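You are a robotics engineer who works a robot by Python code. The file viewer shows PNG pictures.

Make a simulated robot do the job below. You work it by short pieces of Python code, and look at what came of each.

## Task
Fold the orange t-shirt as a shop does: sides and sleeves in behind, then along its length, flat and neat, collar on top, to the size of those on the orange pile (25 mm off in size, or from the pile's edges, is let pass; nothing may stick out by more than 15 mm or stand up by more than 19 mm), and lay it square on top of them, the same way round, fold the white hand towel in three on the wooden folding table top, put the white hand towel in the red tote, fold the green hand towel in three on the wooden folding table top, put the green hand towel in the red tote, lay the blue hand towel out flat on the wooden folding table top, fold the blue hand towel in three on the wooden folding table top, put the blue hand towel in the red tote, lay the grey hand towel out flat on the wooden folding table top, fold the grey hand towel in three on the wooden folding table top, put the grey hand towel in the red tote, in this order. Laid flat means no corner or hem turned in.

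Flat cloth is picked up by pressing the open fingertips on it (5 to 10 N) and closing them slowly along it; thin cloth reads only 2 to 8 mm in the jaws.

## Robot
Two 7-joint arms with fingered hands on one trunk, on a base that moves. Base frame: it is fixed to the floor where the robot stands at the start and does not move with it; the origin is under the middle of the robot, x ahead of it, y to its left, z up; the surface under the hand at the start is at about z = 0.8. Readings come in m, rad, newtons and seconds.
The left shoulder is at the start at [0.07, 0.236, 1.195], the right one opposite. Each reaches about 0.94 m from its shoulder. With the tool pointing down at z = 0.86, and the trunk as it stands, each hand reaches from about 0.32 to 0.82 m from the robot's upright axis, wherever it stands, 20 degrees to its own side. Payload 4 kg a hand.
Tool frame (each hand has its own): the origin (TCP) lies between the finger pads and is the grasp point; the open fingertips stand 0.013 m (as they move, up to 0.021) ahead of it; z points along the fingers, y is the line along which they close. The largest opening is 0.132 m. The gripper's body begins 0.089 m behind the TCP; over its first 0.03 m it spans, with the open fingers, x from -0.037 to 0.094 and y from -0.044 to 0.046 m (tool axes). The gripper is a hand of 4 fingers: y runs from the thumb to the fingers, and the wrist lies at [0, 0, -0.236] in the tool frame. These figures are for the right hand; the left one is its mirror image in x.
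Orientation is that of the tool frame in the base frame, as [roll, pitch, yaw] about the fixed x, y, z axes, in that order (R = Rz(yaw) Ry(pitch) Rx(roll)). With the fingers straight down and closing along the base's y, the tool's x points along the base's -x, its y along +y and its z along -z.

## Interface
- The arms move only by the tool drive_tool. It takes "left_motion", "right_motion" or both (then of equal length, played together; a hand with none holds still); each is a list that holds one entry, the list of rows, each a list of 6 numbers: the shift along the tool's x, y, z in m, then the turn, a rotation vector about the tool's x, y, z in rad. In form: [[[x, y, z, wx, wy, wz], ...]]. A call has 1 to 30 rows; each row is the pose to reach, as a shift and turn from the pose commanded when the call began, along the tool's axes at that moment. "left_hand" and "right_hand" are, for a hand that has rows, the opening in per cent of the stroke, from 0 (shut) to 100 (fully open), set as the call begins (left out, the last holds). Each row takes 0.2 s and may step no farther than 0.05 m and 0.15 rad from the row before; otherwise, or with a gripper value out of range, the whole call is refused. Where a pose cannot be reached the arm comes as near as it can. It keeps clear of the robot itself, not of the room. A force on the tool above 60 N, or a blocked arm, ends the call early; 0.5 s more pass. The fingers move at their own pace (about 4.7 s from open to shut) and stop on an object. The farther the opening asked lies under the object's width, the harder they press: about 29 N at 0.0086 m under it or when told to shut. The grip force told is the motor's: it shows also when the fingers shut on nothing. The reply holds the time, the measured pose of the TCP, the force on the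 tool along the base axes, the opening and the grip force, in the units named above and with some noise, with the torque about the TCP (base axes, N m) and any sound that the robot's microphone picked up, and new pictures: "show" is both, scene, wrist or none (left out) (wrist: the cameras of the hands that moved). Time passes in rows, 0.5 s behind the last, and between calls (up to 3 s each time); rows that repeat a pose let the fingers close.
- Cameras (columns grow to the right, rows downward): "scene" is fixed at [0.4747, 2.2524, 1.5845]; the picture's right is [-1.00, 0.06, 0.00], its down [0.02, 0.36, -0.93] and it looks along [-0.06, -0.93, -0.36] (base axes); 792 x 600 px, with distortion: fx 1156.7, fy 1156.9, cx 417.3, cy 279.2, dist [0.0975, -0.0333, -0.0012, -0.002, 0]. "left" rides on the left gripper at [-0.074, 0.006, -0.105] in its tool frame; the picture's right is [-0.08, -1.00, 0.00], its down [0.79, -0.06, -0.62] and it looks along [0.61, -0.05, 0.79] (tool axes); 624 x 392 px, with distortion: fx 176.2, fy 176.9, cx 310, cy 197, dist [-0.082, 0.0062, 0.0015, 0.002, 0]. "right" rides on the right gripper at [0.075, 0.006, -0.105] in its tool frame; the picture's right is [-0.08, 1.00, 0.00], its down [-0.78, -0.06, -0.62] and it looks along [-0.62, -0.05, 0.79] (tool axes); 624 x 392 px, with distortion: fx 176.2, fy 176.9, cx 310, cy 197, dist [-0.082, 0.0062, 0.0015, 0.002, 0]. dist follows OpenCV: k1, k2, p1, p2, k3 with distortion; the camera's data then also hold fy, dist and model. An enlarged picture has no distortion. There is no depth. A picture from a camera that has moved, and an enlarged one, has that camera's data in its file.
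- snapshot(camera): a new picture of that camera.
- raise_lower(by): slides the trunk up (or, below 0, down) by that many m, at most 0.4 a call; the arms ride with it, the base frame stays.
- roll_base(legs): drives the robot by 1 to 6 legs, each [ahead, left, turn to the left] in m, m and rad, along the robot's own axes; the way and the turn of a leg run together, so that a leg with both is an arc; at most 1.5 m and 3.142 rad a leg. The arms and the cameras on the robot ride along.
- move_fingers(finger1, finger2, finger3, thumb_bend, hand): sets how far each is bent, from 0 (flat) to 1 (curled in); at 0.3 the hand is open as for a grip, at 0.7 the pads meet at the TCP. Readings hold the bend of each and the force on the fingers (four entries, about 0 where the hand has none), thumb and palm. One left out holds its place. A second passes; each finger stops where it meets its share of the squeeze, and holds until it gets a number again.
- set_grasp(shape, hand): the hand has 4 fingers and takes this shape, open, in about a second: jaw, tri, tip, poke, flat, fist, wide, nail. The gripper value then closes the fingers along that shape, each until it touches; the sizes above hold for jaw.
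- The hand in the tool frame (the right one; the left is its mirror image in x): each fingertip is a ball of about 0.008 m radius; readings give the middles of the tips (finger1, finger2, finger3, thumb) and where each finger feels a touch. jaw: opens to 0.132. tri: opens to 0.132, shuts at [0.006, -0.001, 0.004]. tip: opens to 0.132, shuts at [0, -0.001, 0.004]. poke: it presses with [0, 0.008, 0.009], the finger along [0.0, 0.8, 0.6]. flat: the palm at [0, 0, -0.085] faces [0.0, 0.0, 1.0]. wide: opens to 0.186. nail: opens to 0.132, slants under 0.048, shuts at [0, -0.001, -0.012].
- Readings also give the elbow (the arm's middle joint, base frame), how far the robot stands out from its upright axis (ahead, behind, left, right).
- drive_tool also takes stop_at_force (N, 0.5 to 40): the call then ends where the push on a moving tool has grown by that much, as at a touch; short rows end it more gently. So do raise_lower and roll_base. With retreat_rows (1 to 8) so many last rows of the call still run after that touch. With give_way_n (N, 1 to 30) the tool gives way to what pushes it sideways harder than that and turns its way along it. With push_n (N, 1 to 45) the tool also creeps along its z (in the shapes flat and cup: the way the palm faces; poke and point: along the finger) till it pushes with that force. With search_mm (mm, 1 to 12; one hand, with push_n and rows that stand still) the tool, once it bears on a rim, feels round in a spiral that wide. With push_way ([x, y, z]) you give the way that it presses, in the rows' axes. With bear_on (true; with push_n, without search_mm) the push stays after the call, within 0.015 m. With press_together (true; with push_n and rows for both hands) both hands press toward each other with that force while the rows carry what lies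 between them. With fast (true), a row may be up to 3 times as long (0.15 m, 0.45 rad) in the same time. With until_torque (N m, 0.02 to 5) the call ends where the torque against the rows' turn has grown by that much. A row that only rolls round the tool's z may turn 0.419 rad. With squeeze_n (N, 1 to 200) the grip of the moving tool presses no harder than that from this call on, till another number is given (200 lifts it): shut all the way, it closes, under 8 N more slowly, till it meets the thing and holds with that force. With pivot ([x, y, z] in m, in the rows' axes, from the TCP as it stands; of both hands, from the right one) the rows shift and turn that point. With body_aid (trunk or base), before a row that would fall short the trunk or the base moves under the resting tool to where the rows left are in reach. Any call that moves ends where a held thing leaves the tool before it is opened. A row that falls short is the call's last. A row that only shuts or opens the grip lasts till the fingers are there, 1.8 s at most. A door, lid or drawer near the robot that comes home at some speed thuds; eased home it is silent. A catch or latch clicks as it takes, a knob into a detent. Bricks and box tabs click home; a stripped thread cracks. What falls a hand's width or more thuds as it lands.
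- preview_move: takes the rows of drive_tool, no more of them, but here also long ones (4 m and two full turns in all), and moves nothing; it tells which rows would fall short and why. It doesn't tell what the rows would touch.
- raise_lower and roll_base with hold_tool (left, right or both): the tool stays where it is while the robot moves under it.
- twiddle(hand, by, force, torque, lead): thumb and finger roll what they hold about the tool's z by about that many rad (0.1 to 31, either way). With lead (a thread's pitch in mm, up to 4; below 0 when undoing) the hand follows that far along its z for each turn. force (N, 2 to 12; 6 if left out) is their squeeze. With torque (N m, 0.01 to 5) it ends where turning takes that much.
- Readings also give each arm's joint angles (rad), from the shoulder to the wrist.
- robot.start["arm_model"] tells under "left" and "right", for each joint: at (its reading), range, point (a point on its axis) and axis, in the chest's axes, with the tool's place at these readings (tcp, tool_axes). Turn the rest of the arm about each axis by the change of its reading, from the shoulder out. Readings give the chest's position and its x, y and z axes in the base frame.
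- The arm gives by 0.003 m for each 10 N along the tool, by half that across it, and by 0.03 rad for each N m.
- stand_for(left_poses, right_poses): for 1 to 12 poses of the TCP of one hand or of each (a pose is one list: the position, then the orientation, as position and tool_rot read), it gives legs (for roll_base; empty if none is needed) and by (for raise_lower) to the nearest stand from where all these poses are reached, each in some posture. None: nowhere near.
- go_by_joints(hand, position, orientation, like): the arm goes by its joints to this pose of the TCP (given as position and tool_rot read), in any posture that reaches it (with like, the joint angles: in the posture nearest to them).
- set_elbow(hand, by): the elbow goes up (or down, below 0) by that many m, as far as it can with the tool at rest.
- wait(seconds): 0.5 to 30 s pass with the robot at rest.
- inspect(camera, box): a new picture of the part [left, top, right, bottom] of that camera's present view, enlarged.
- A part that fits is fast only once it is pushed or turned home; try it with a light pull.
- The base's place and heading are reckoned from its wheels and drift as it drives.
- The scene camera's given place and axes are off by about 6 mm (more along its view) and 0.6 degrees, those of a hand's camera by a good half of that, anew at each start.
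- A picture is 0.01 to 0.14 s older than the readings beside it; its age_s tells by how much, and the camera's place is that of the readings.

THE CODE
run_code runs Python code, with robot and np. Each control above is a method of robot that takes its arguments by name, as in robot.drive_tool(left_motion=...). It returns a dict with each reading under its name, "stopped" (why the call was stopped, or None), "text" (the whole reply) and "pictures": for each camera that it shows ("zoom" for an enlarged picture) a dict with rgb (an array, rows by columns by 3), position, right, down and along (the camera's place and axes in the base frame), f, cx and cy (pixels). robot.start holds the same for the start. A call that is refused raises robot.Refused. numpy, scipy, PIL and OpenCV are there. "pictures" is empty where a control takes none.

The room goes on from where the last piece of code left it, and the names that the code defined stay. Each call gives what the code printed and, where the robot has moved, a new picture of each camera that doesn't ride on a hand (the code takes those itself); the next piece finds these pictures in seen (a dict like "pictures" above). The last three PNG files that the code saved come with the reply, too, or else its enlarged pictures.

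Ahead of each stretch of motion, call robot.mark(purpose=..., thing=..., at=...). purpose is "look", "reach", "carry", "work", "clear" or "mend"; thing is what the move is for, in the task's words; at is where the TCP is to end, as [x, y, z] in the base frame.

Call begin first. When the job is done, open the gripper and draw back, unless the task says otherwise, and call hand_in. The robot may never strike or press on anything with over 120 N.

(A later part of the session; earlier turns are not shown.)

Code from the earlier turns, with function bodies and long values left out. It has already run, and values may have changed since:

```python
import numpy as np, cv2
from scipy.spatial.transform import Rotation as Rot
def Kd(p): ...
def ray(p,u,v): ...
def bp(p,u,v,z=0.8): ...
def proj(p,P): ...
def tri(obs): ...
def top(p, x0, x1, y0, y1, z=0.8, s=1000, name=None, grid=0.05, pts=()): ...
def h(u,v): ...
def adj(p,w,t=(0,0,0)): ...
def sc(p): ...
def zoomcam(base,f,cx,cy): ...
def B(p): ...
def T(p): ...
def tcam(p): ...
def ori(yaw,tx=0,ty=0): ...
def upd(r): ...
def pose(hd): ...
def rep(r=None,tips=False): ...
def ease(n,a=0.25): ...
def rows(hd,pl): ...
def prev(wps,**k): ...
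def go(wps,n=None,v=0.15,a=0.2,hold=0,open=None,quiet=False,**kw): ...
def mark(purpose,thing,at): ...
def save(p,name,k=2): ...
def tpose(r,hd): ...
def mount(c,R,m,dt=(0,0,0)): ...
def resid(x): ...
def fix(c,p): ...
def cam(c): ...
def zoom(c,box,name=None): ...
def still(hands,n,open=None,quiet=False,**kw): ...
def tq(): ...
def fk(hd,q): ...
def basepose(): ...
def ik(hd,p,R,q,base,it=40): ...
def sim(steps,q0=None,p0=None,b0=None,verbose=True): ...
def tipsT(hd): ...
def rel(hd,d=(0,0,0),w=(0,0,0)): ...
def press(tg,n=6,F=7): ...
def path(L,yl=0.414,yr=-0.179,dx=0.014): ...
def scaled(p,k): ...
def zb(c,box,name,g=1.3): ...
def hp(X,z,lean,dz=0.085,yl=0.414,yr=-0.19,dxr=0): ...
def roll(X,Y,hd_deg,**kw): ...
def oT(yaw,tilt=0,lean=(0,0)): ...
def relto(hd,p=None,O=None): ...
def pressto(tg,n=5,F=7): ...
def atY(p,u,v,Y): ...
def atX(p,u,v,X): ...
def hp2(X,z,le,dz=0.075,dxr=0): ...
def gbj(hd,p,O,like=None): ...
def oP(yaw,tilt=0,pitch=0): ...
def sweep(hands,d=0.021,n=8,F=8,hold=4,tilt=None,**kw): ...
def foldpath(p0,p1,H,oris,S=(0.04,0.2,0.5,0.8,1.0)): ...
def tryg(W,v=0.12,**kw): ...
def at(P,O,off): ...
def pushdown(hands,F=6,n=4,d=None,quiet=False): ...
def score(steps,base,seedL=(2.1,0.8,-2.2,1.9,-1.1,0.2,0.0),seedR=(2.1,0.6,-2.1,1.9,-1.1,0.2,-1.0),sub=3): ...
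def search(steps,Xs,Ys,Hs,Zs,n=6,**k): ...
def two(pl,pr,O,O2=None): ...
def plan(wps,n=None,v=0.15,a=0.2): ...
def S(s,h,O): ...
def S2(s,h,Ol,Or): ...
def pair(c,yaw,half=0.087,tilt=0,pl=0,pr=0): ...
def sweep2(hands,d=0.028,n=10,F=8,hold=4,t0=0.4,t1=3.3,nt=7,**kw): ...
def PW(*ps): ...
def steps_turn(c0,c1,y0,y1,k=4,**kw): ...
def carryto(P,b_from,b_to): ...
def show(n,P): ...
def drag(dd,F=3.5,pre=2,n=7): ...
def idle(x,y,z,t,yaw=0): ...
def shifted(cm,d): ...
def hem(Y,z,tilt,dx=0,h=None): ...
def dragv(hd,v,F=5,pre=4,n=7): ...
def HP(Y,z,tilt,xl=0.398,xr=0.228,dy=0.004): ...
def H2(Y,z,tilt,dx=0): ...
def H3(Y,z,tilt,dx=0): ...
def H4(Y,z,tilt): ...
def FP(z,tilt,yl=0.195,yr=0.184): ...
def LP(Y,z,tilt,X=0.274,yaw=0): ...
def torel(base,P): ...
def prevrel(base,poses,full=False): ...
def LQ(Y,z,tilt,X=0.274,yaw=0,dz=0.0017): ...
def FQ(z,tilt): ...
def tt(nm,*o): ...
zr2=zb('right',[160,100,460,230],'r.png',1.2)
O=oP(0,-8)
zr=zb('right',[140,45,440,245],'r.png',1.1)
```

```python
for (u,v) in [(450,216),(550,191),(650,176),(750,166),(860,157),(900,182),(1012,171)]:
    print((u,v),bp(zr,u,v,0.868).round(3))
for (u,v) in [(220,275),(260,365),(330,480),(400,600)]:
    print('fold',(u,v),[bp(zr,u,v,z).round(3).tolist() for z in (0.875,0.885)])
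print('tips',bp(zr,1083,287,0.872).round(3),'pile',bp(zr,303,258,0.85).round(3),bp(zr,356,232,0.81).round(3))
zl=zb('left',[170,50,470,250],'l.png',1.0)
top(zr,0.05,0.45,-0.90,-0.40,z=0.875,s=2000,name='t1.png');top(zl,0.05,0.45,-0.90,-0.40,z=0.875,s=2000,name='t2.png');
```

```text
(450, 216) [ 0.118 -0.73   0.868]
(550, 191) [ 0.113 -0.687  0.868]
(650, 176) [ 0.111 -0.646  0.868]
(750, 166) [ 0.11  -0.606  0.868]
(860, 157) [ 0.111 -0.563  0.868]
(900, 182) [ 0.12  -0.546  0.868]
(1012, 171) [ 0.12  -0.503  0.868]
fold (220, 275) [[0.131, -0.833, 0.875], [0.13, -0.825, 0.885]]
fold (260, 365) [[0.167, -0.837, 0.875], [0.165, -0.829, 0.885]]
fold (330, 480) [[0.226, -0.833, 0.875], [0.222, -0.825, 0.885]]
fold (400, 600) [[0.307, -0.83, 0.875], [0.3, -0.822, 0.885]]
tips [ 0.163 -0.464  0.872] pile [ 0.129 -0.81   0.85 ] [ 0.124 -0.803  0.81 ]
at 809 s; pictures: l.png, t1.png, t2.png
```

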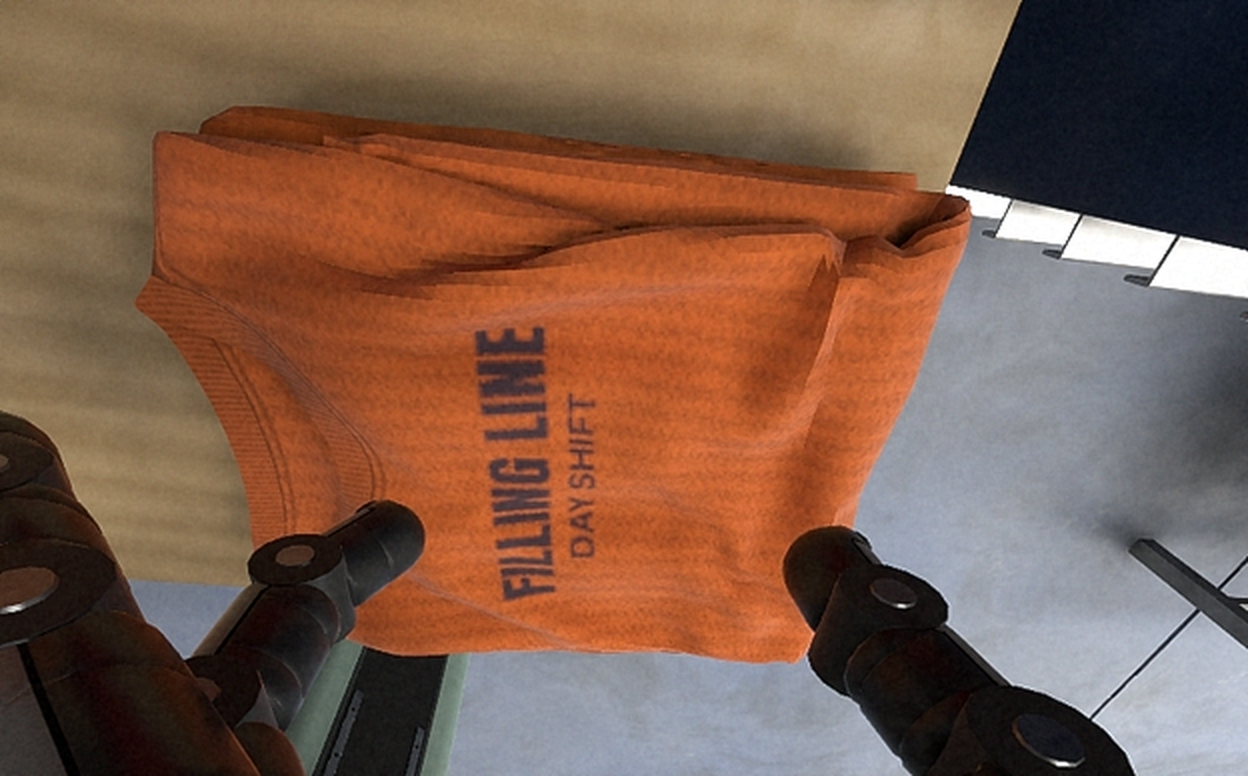

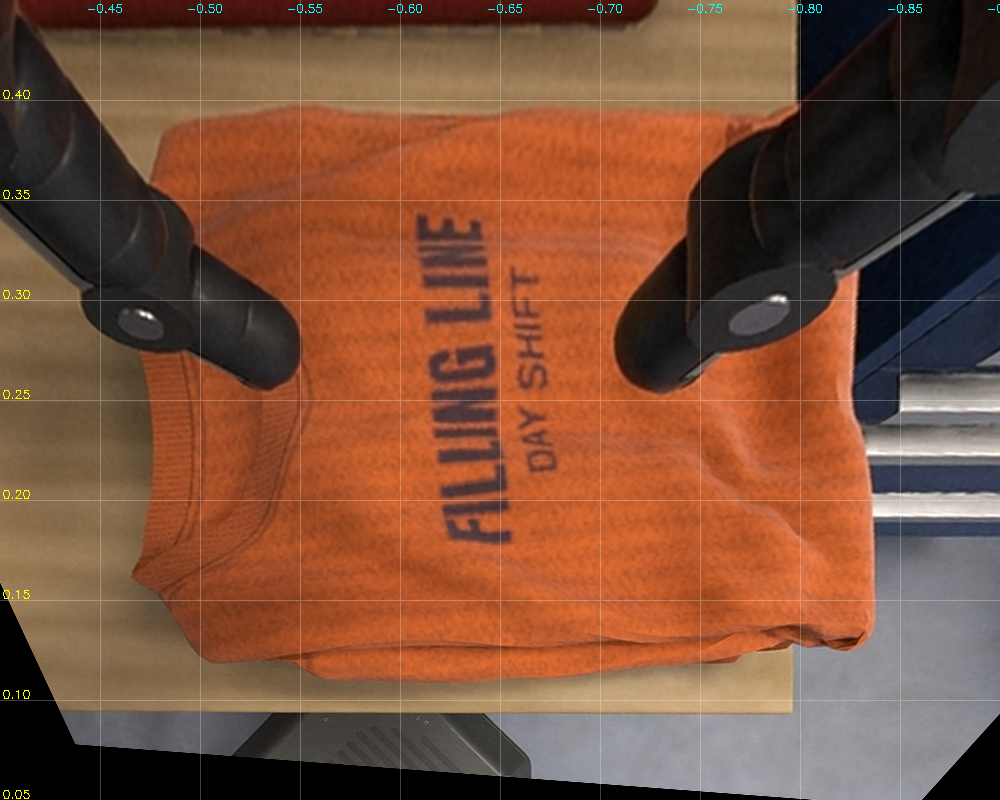

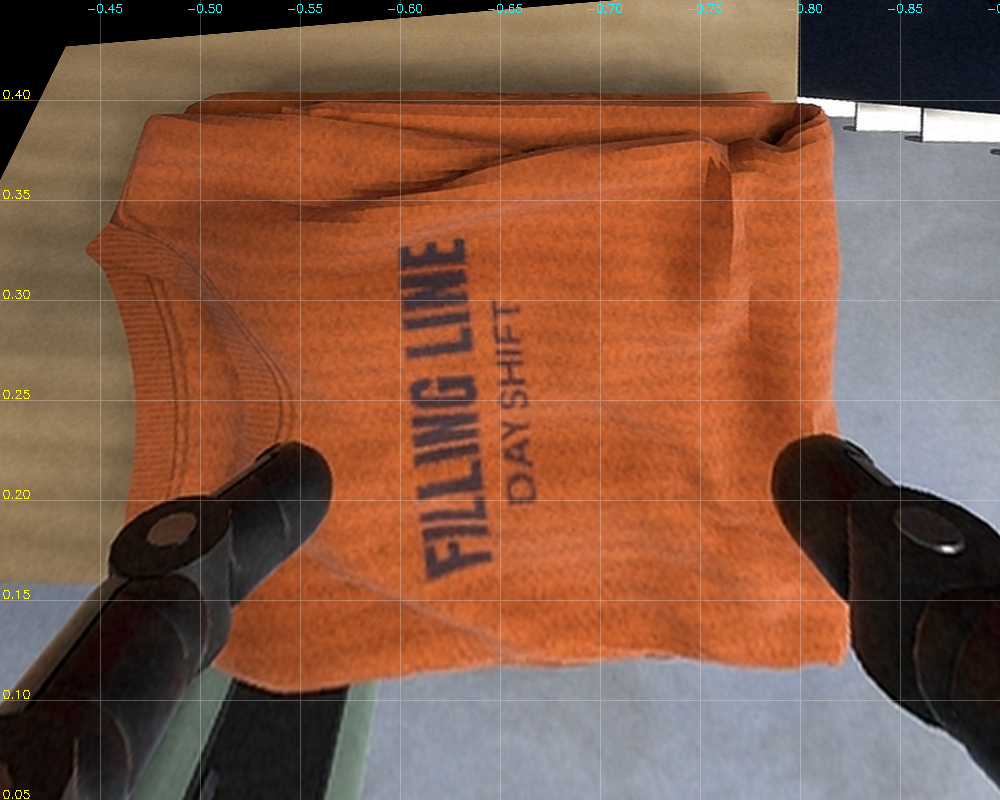

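```python
O=oP(90,0)
O=Rot.from_euler('x',np.radians(-8))*O
print(O.apply([0,0,1]).round(2))
mark('reach','orange t-shirt',(0.18,-0.862,0.915))
W={'right':[((0.175,-0.76,1.02),oP(45,0)),((0.18,-0.85,0.96),Rot.from_euler('x',np.radians(-5))*oP(82)),((0.18,-0.862,0.915),O)]}
tryg(W,v=0.16,a=0.25,open=36)
zr=zb('right',[130,60,490,285],'r.png',1.2)
```

```text
[-0.   -0.14 -0.99]
t 813.3 stopped None base [-0.0836, -0.5204, -0.686] chest z 1.3316
  left [ 0.3381 -0.6546  1.0709] z [-0.  0. -1.] y [0. 1. 0.] F [0.2 0.2 0.9] w 0.0781 g 0.2 ff [0.1, 0.0, 0.0, 0.1, 0.0, 0.0] q [ 2.13  0.8  -2.09  2.2  -1.27  0.25 -1.03] elb [ 0.41 -0.39  1.46]
  right [ 0.1794 -0.8617  0.9143] z [-0.   -0.14 -0.99] y [-1.    0.01  0.  ] F [ 0.3  0.2 -0.3] w 0.0473 g 0.0 ff [0.0, 0.1, 0.0, 0.0, 0.0, 0.0] q [ 1.86  0.02 -2.28  1.82 -0.94  0.04 -0.61] elb [ 0.01 -0.95  1.41]
at 813 s; pictures: scene, r.png
```

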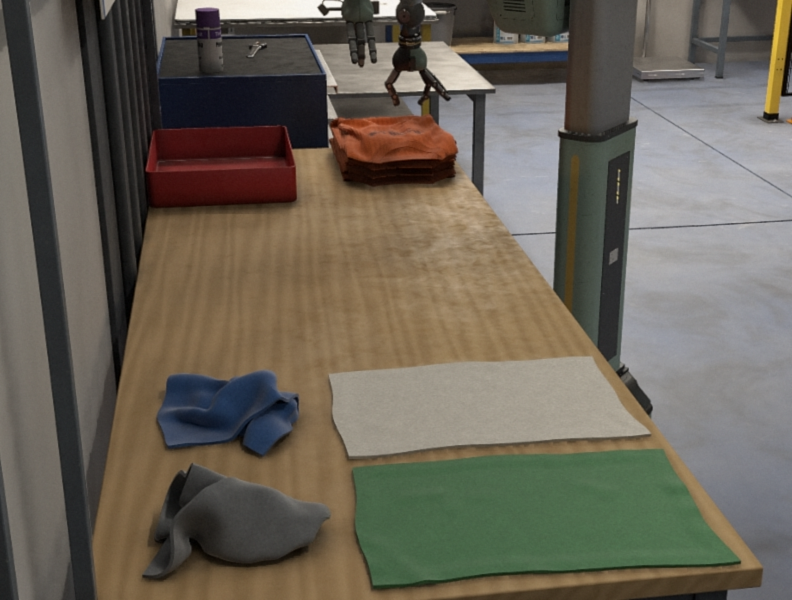

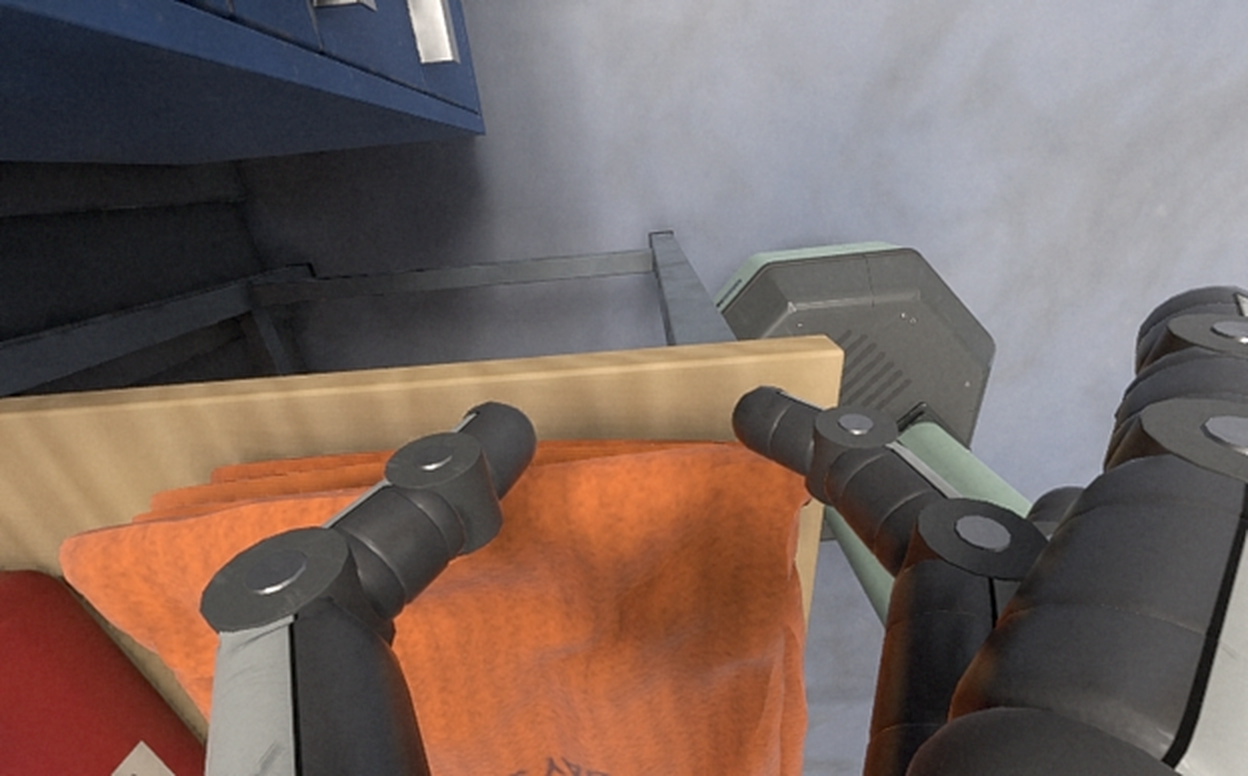

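```python
print(np.round(zr['position'],3))
for (u,v) in [(730,446),(640,452),(545,466),(350,492),(200,517),(75,536)]:
    print((u,v),[bp(zr,u,v,z).round(3).tolist() for z in (0.860,0.868,0.876)])
print('pile',[bp(zr,*a).round(3).tolist() for a in [(215,467,0.806),(560,441,0.806),(155,493,0.825),(135,517,0.845)]],'table end',bp(zr,843,352,0.801).round(3))
```

```text
[ 0.175 -0.914  1.028]
(730, 446) [[0.148, -0.83, 0.86], [0.149, -0.834, 0.868], [0.151, -0.838, 0.876]]
(640, 452) [[0.181, -0.83, 0.86], [0.181, -0.834, 0.868], [0.18, -0.838, 0.876]]
(545, 466) [[0.217, -0.826, 0.86], [0.215, -0.831, 0.868], [0.213, -0.835, 0.876]]
(350, 492) [[0.294, -0.821, 0.86], [0.288, -0.825, 0.868], [0.282, -0.83, 0.876]]
(200, 517) [[0.358, -0.814, 0.86], [0.349, -0.819, 0.868], [0.341, -0.824, 0.876]]
(75, 536) [[0.415, -0.809, 0.86], [0.403, -0.814, 0.868], [0.392, -0.819, 0.876]]
pile [[0.394, -0.81, 0.806], [0.221, -0.811, 0.806], [0.411, -0.808, 0.825], [0.403, -0.807, 0.845]] table end [ 0.09  -0.842  0.801]
at 813 s; pictures: none, as the robot has not moved
```

```python
mark('work','orange t-shirt',(0.182,-0.826,0.870))
tryg({'right':[((0.182,-0.856,0.885),O),((0.182,-0.850,0.870),O)]},v=0.10,quiet=True)
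tryg({'right':[((0.182,-0.826,0.870),O)]},v=0.03,hold=1);tq()
zs=zb('scene',[315,85,475,198],'s.png',1.0)
zr=zb('right',[130,100,490,325],'r.png',1.2)
zl=zb('left',[170,50,470,250],'l.png',1.0)
```

```text
t 815.6 stopped None base [-0.0836, -0.5204, -0.686] chest z 1.3322
  left [ 0.3383 -0.6548  1.0709] z [-0.  0. -1.] y [0. 1. 0.] F [0.1 0.3 1. ] w 0.0781 g 0.1 ff [0.0, 0.0, 0.0, 0.0, 0.0, 0.1] q [ 2.13  0.8  -2.09  2.2  -1.27  0.25 -1.03] elb [ 0.41 -0.39  1.46]
  right [ 0.1816 -0.8264  0.8698] z [ 0.   -0.15 -0.99] y [-1.  0. -0.] F [ 0.5 -0.8 -0.1] w 0.0473 g 0.1 ff [0.0, 0.1, 0.0, 0.0, 0.0, 0.0] q [ 1.69 -0.03 -2.22  1.74 -1.03 -0.07 -0.6 ] elb [ 0.03 -0.94  1.36]
   left tool torque [ 0.06  0.01 -0.01] tool F [-0.1  0.3 -1. ]
   right tool torque [-0.03  0.06  0.02] tool F [ 0.7 -0.5  0.2]
at 816 s; pictures: scene, s.png, r.png, l.png
```

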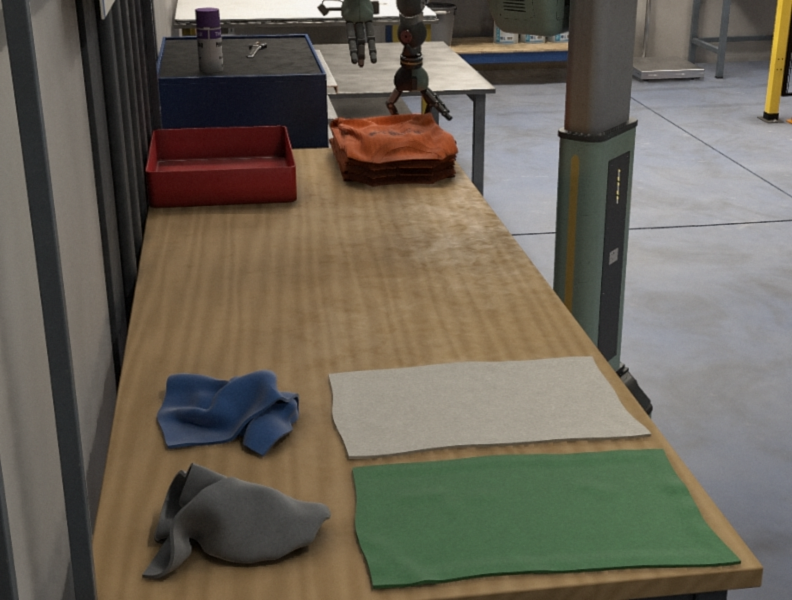

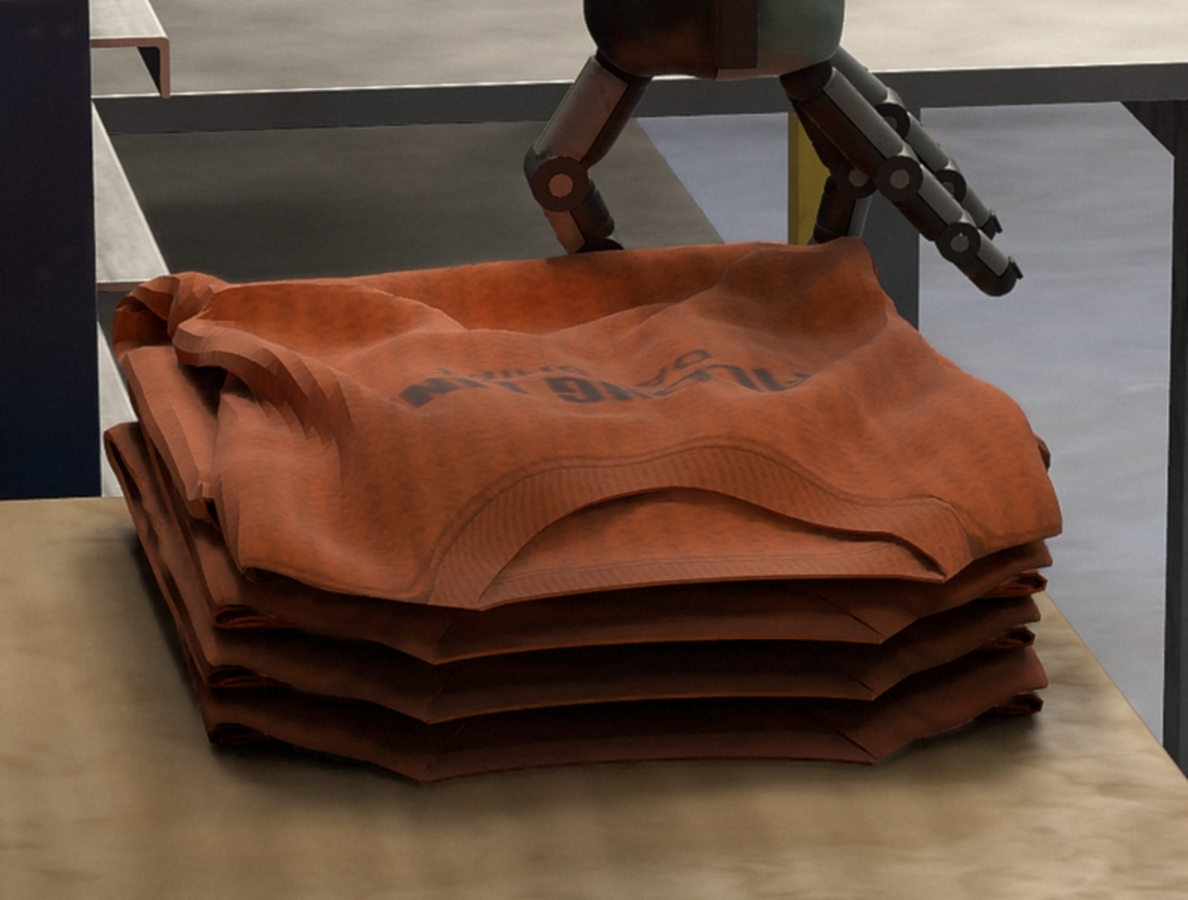

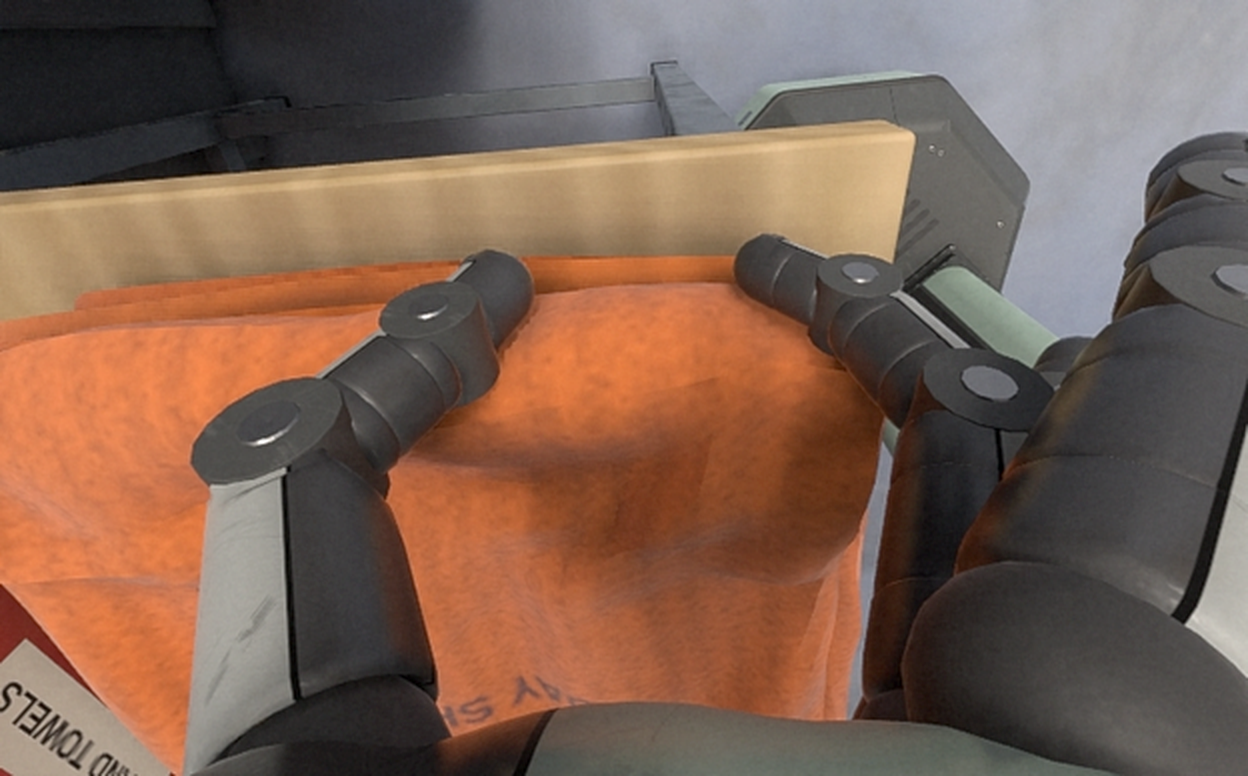

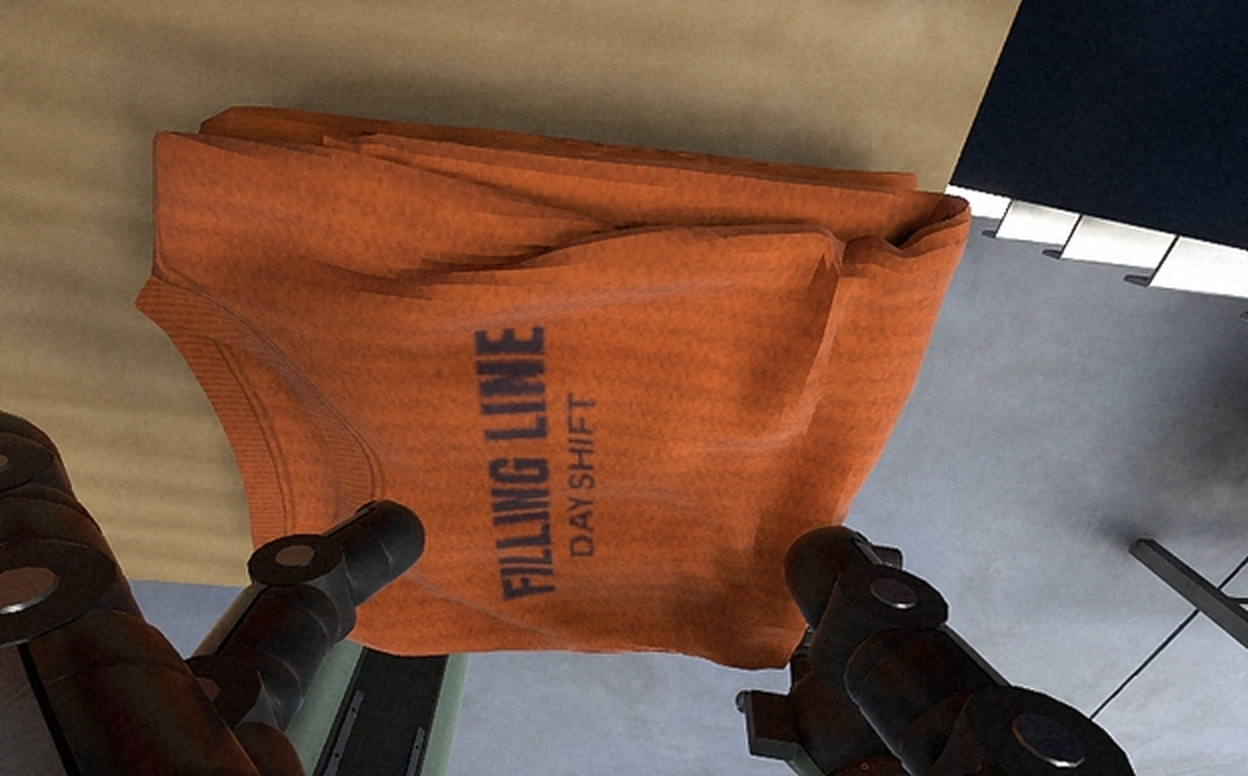

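```python
go({'right':[((0.182,-0.8225,0.870),O)]},n=2,hold=1,quiet=True)
mark('clear','orange t-shirt',(0.18,-0.862,0.915))
tryg({'right':[((0.182,-0.850,0.874),O),((0.18,-0.862,0.915),O)]},v=0.08)
zs=zb('scene',[315,85,475,198],'s.png',1.0)
zr=zb('right',[130,60,490,285],'r.png',1.2)
```

```text
t 818.0 stopped None base [-0.0836, -0.5204, -0.686] chest z 1.3322
  left [ 0.3382 -0.6546  1.0709] z [-0.  0. -1.] y [0. 1. 0.] F [0.2 0.3 0.7] w 0.0781 g 0.0 ff [0.0, 0.0, 0.0, 0.0, 0.0, 0.1] q [ 2.13  0.8  -2.09  2.2  -1.27  0.25 -1.03] elb [ 0.41 -0.39  1.46]
  right [ 0.1798 -0.8612  0.9149] z [-0.   -0.14 -0.99] y [-1.    0.01  0.  ] F [ 0.1  0.4 -0.3] w 0.0477 g 0.0 ff [0.0, 0.0, 0.0, 0.0, 0.1, 0.0] q [ 1.79  0.07 -2.19  1.8  -1.05 -0.   -0.66] elb [ 0.   -0.97  1.39]
at 818 s; pictures: scene, s.png, r.png
```

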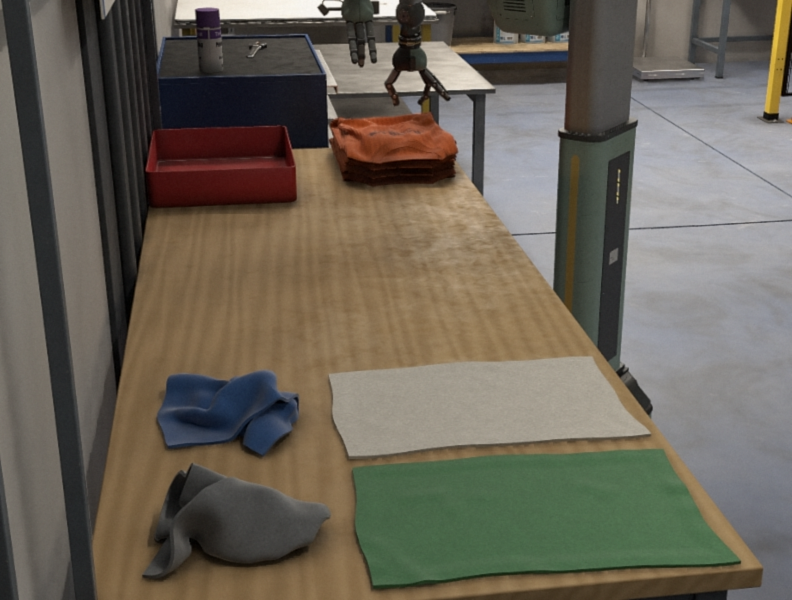

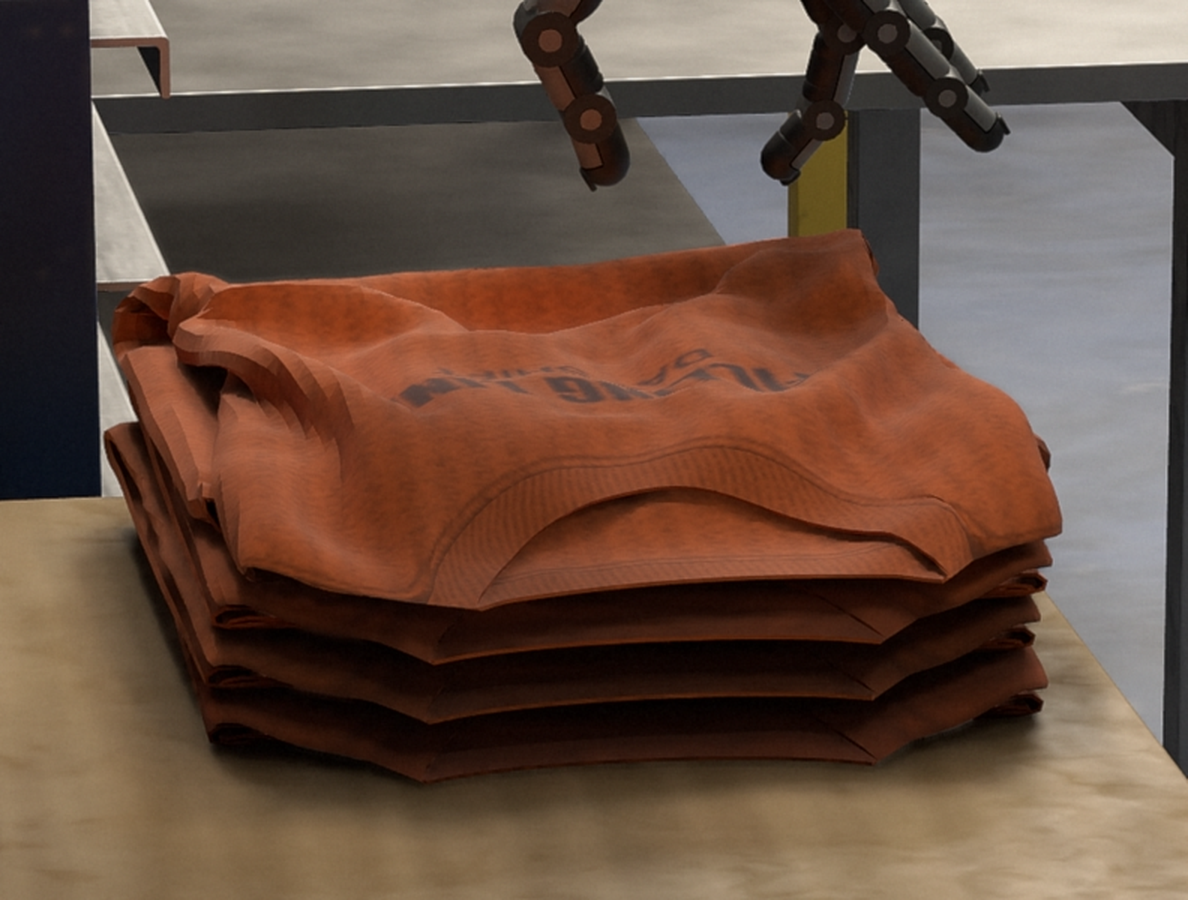

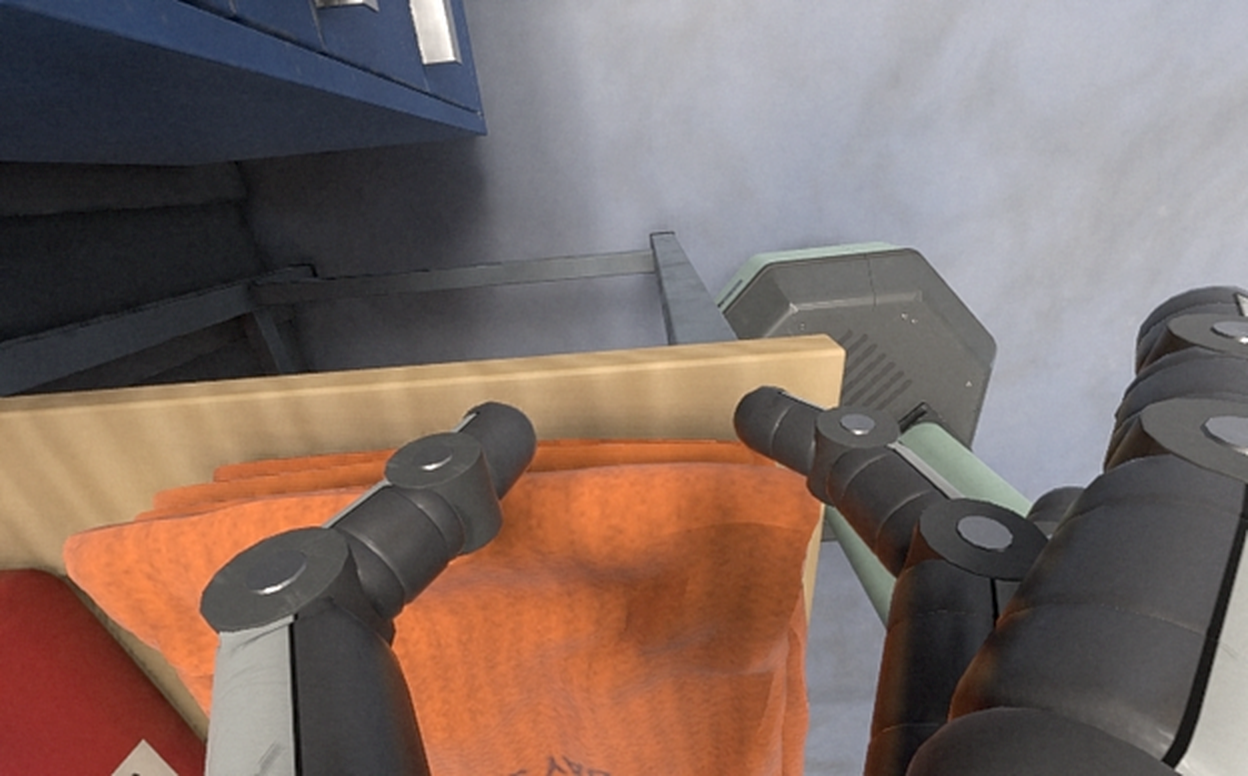

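```python
tp=tipsT('right');print(tp.round(4));print(proj(zs,tp).round(0))
for nm,(u,v),Ys in [('corner',(850,230),(-0.79,-0.80,-0.81)),('collar seam',(700,447),(-0.535,-0.545,-0.555)),('collar edge',(670,487),(-0.515,-0.525)),('knob',(190,273),(-0.77,-0.79,-0.8)),('ridge',(340,283),(-0.74,-0.755,-0.77)),('ridge2',(300,360),(-0.58,-0.6,-0.63)),('print hump',(660,320),(-0.68,-0.7,-0.73)),('near ridge',(900,365),(-0.58,-0.6,-0.63))]:
    print(nm,[atY(zs,u,v,Y).round(3).tolist() for Y in Ys])
print('pile tips',[atY(zs,u,v,-0.452).round(3).tolist() for u,v in [(428,780),(430,722),(436,662),(482,608)]])
for (u,v) in [(730,464),(640,464),(545,472),(350,492)]:
    print((u,v),[bp(zr,u,v,z).round(3).tolist() for z in (0.868,)])
```

```text
[[ 0.0785 -0.8819  0.9299]
 [ 0.1481 -0.8611  0.9099]
 [ 0.0789 -0.8372  0.924 ]
 [ 0.2131 -0.8612  0.9119]]
[[1010.   90.]
 [ 832.  161.]
 [1031.  131.]
 [ 657.  161.]]
corner [[0.154, -0.79, 0.901], [0.152, -0.8, 0.898], [0.15, -0.81, 0.896]]
collar seam [[0.247, -0.535, 0.887], [0.246, -0.545, 0.885], [0.244, -0.555, 0.882]]
collar edge [[0.26, -0.515, 0.879], [0.259, -0.525, 0.877]]
knob [[0.393, -0.77, 0.897], [0.391, -0.79, 0.892], [0.39, -0.8, 0.89]]
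ridge [[0.343, -0.74, 0.899], [0.341, -0.755, 0.895], [0.34, -0.77, 0.892]]
ridge2 [[0.375, -0.58, 0.91], [0.372, -0.6, 0.905], [0.369, -0.63, 0.898]]
print hump [[0.239, -0.68, 0.896], [0.236, -0.7, 0.891], [0.231, -0.73, 0.884]]
near ridge [[0.173, -0.58, 0.902], [0.169, -0.6, 0.897], [0.164, -0.63, 0.89]]
pile tips [[0.349, -0.452, 0.801], [0.348, -0.452, 0.821], [0.346, -0.452, 0.841], [0.331, -0.452, 0.858]]
(730, 464) [[0.15, -0.826, 0.868]]
(640, 464) [[0.181, -0.828, 0.868]]
(545, 472) [[0.216, -0.828, 0.868]]
(350, 492) [[0.289, -0.825, 0.868]]
at 818 s; pictures: none, as the robot has not moved
```

```python
zrf=zb('right',None,'r.png',1.2)
p,R=pose('right')
# rebuild the earlier low side view
p0=np.array([0.0996,-0.6605,0.9442]);R0=oP(0,-1.7);D=R0*R.inv()
c0=dict(zrf);c0['position']=p0+D.apply(np.array(zrf['position'])-p)
for k in('right','down','along'): c0[k]=D.apply(zrf[k])
print(c0['position'])
for (u,v) in [(500,583),(530,578),(580,577),(650,576),(700,572),(740,566),(780,557)]:
    print((u,v),[atX(c0,u,v,X).round(3).tolist() for X in (0.355,0.365,0.375)])
zl=zb('left',[230,70,430,170],'l.png',1.2)
print(zl['rgb'].shape,np.round(zl['position'],3))
```

```text
[ 0.0322048  -0.65881693  1.04953407]
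(500, 583) [[0.355, -0.793, 0.904], [0.365, -0.797, 0.9], [0.375, -0.801, 0.895]]
(530, 578) [[0.355, -0.765, 0.901], [0.365, -0.768, 0.896], [0.375, -0.771, 0.891]]
(580, 577) [[0.355, -0.717, 0.902], [0.365, -0.719, 0.897], [0.375, -0.721, 0.893]]
(650, 576) [[0.355, -0.653, 0.904], [0.365, -0.653, 0.9], [0.375, -0.653, 0.895]]
(700, 572) [[0.355, -0.608, 0.904], [0.365, -0.606, 0.9], [0.375, -0.605, 0.895]]
(740, 566) [[0.355, -0.571, 0.902], [0.365, -0.568, 0.897], [0.375, -0.565, 0.892]]
(780, 557) [[0.355, -0.532, 0.897], [0.365, -0.528, 0.892], [0.375, -0.524, 0.887]]
(776, 1248, 3) [ 0.413 -0.643  1.176]
at 818 s; pictures: r.png, l.png
```

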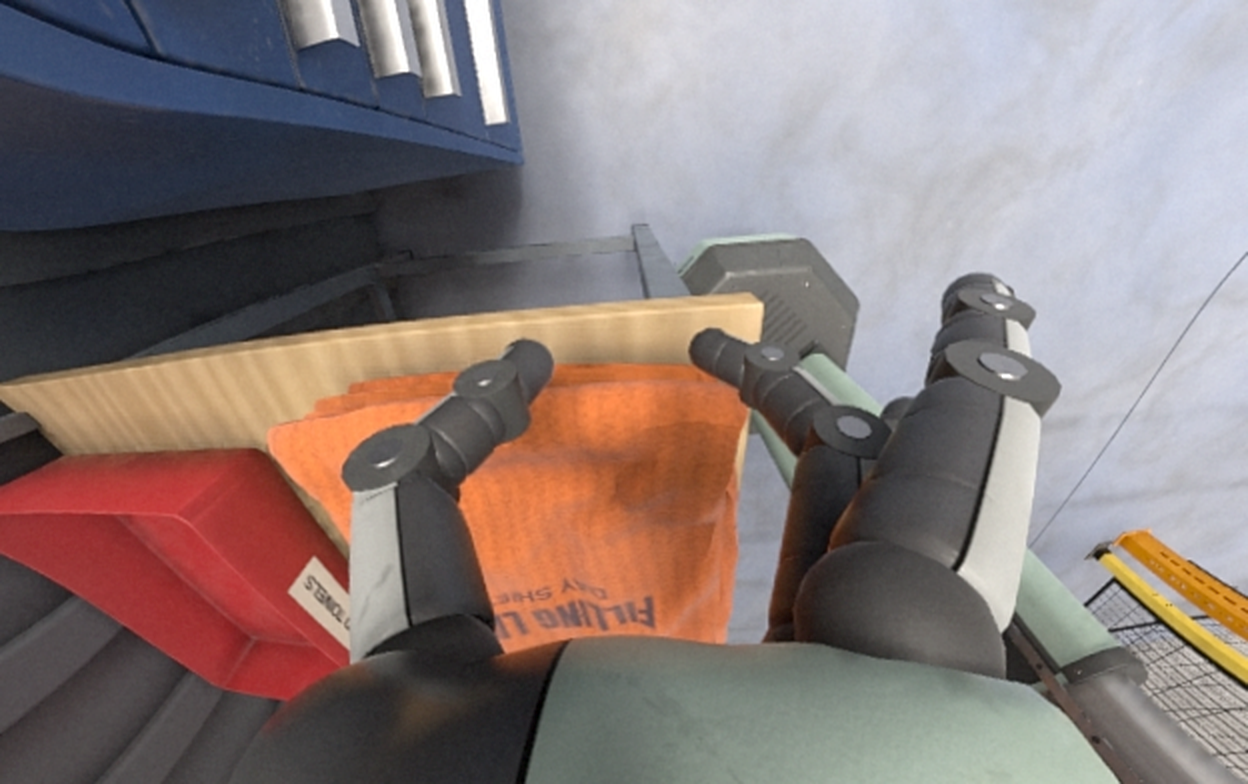

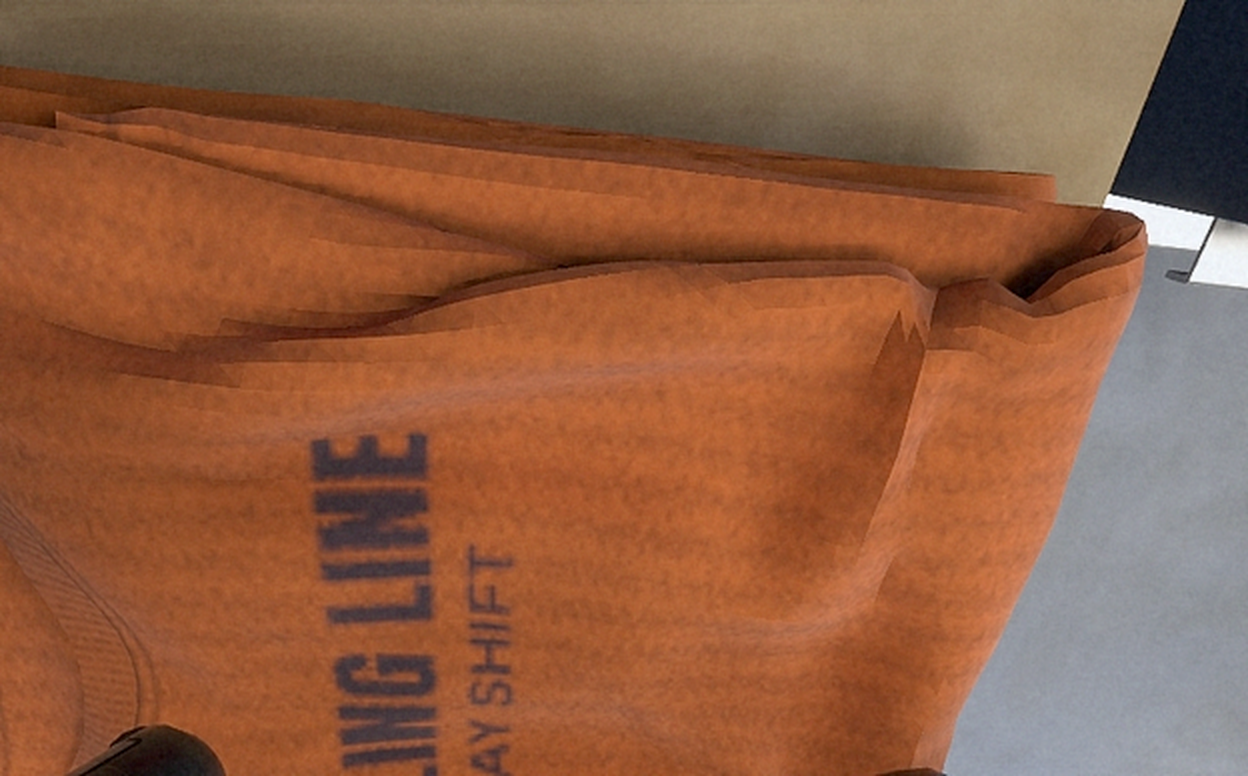

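```python
OL=oP(0,-2)
mark('work','orange t-shirt',(0.372,-0.625,0.893))
tryg({'left':[((0.340,-0.628,0.96),OL),((0.342,-0.625,0.905),OL),((0.352,-0.625,0.894),OL),((0.372,-0.625,0.892),OL)]},v=0.09,open=45);tq()
zs=zb('scene',[315,75,475,188],'s.png',1.0)
zl=zb('left',[170,70,470,270],'l.png',1.2)
```

```text
t 822.0 stopped None base [-0.0836, -0.5204, -0.686] chest z 1.3314
  left [ 0.3724 -0.6265  0.8918] z [-0.    0.03 -1.  ] y [-0.    1.    0.03] F [-0.6  0.6  1.2] w 0.0594 g 0.1 ff [0.0, 0.1, 0.0, 0.0, 0.1, 0.0] q [ 1.69  0.83 -2.15  1.98 -1.11 -0.11 -1.26] elb [ 0.44 -0.4   1.34]
  right [ 0.1798 -0.8616  0.9145] z [-0.   -0.14 -0.99] y [-1.    0.01  0.  ] F [ 0.   0.4 -0.6] w 0.0477 g 0.0 ff [0.1, 0.0, 0.0, 0.0, 0.0, 0.0] q [ 1.79  0.07 -2.19  1.8  -1.05 -0.   -0.66] elb [ 0.   -0.97  1.39]
   left tool torque [ 0.06 -0.03 -0.02] tool F [ 0.6  0.6 -1.2]
   right tool torque [0.02 0.1  0.02] tool F [-0.5 -0.   0.5]
at 822 s; pictures: scene, s.png, l.png
```

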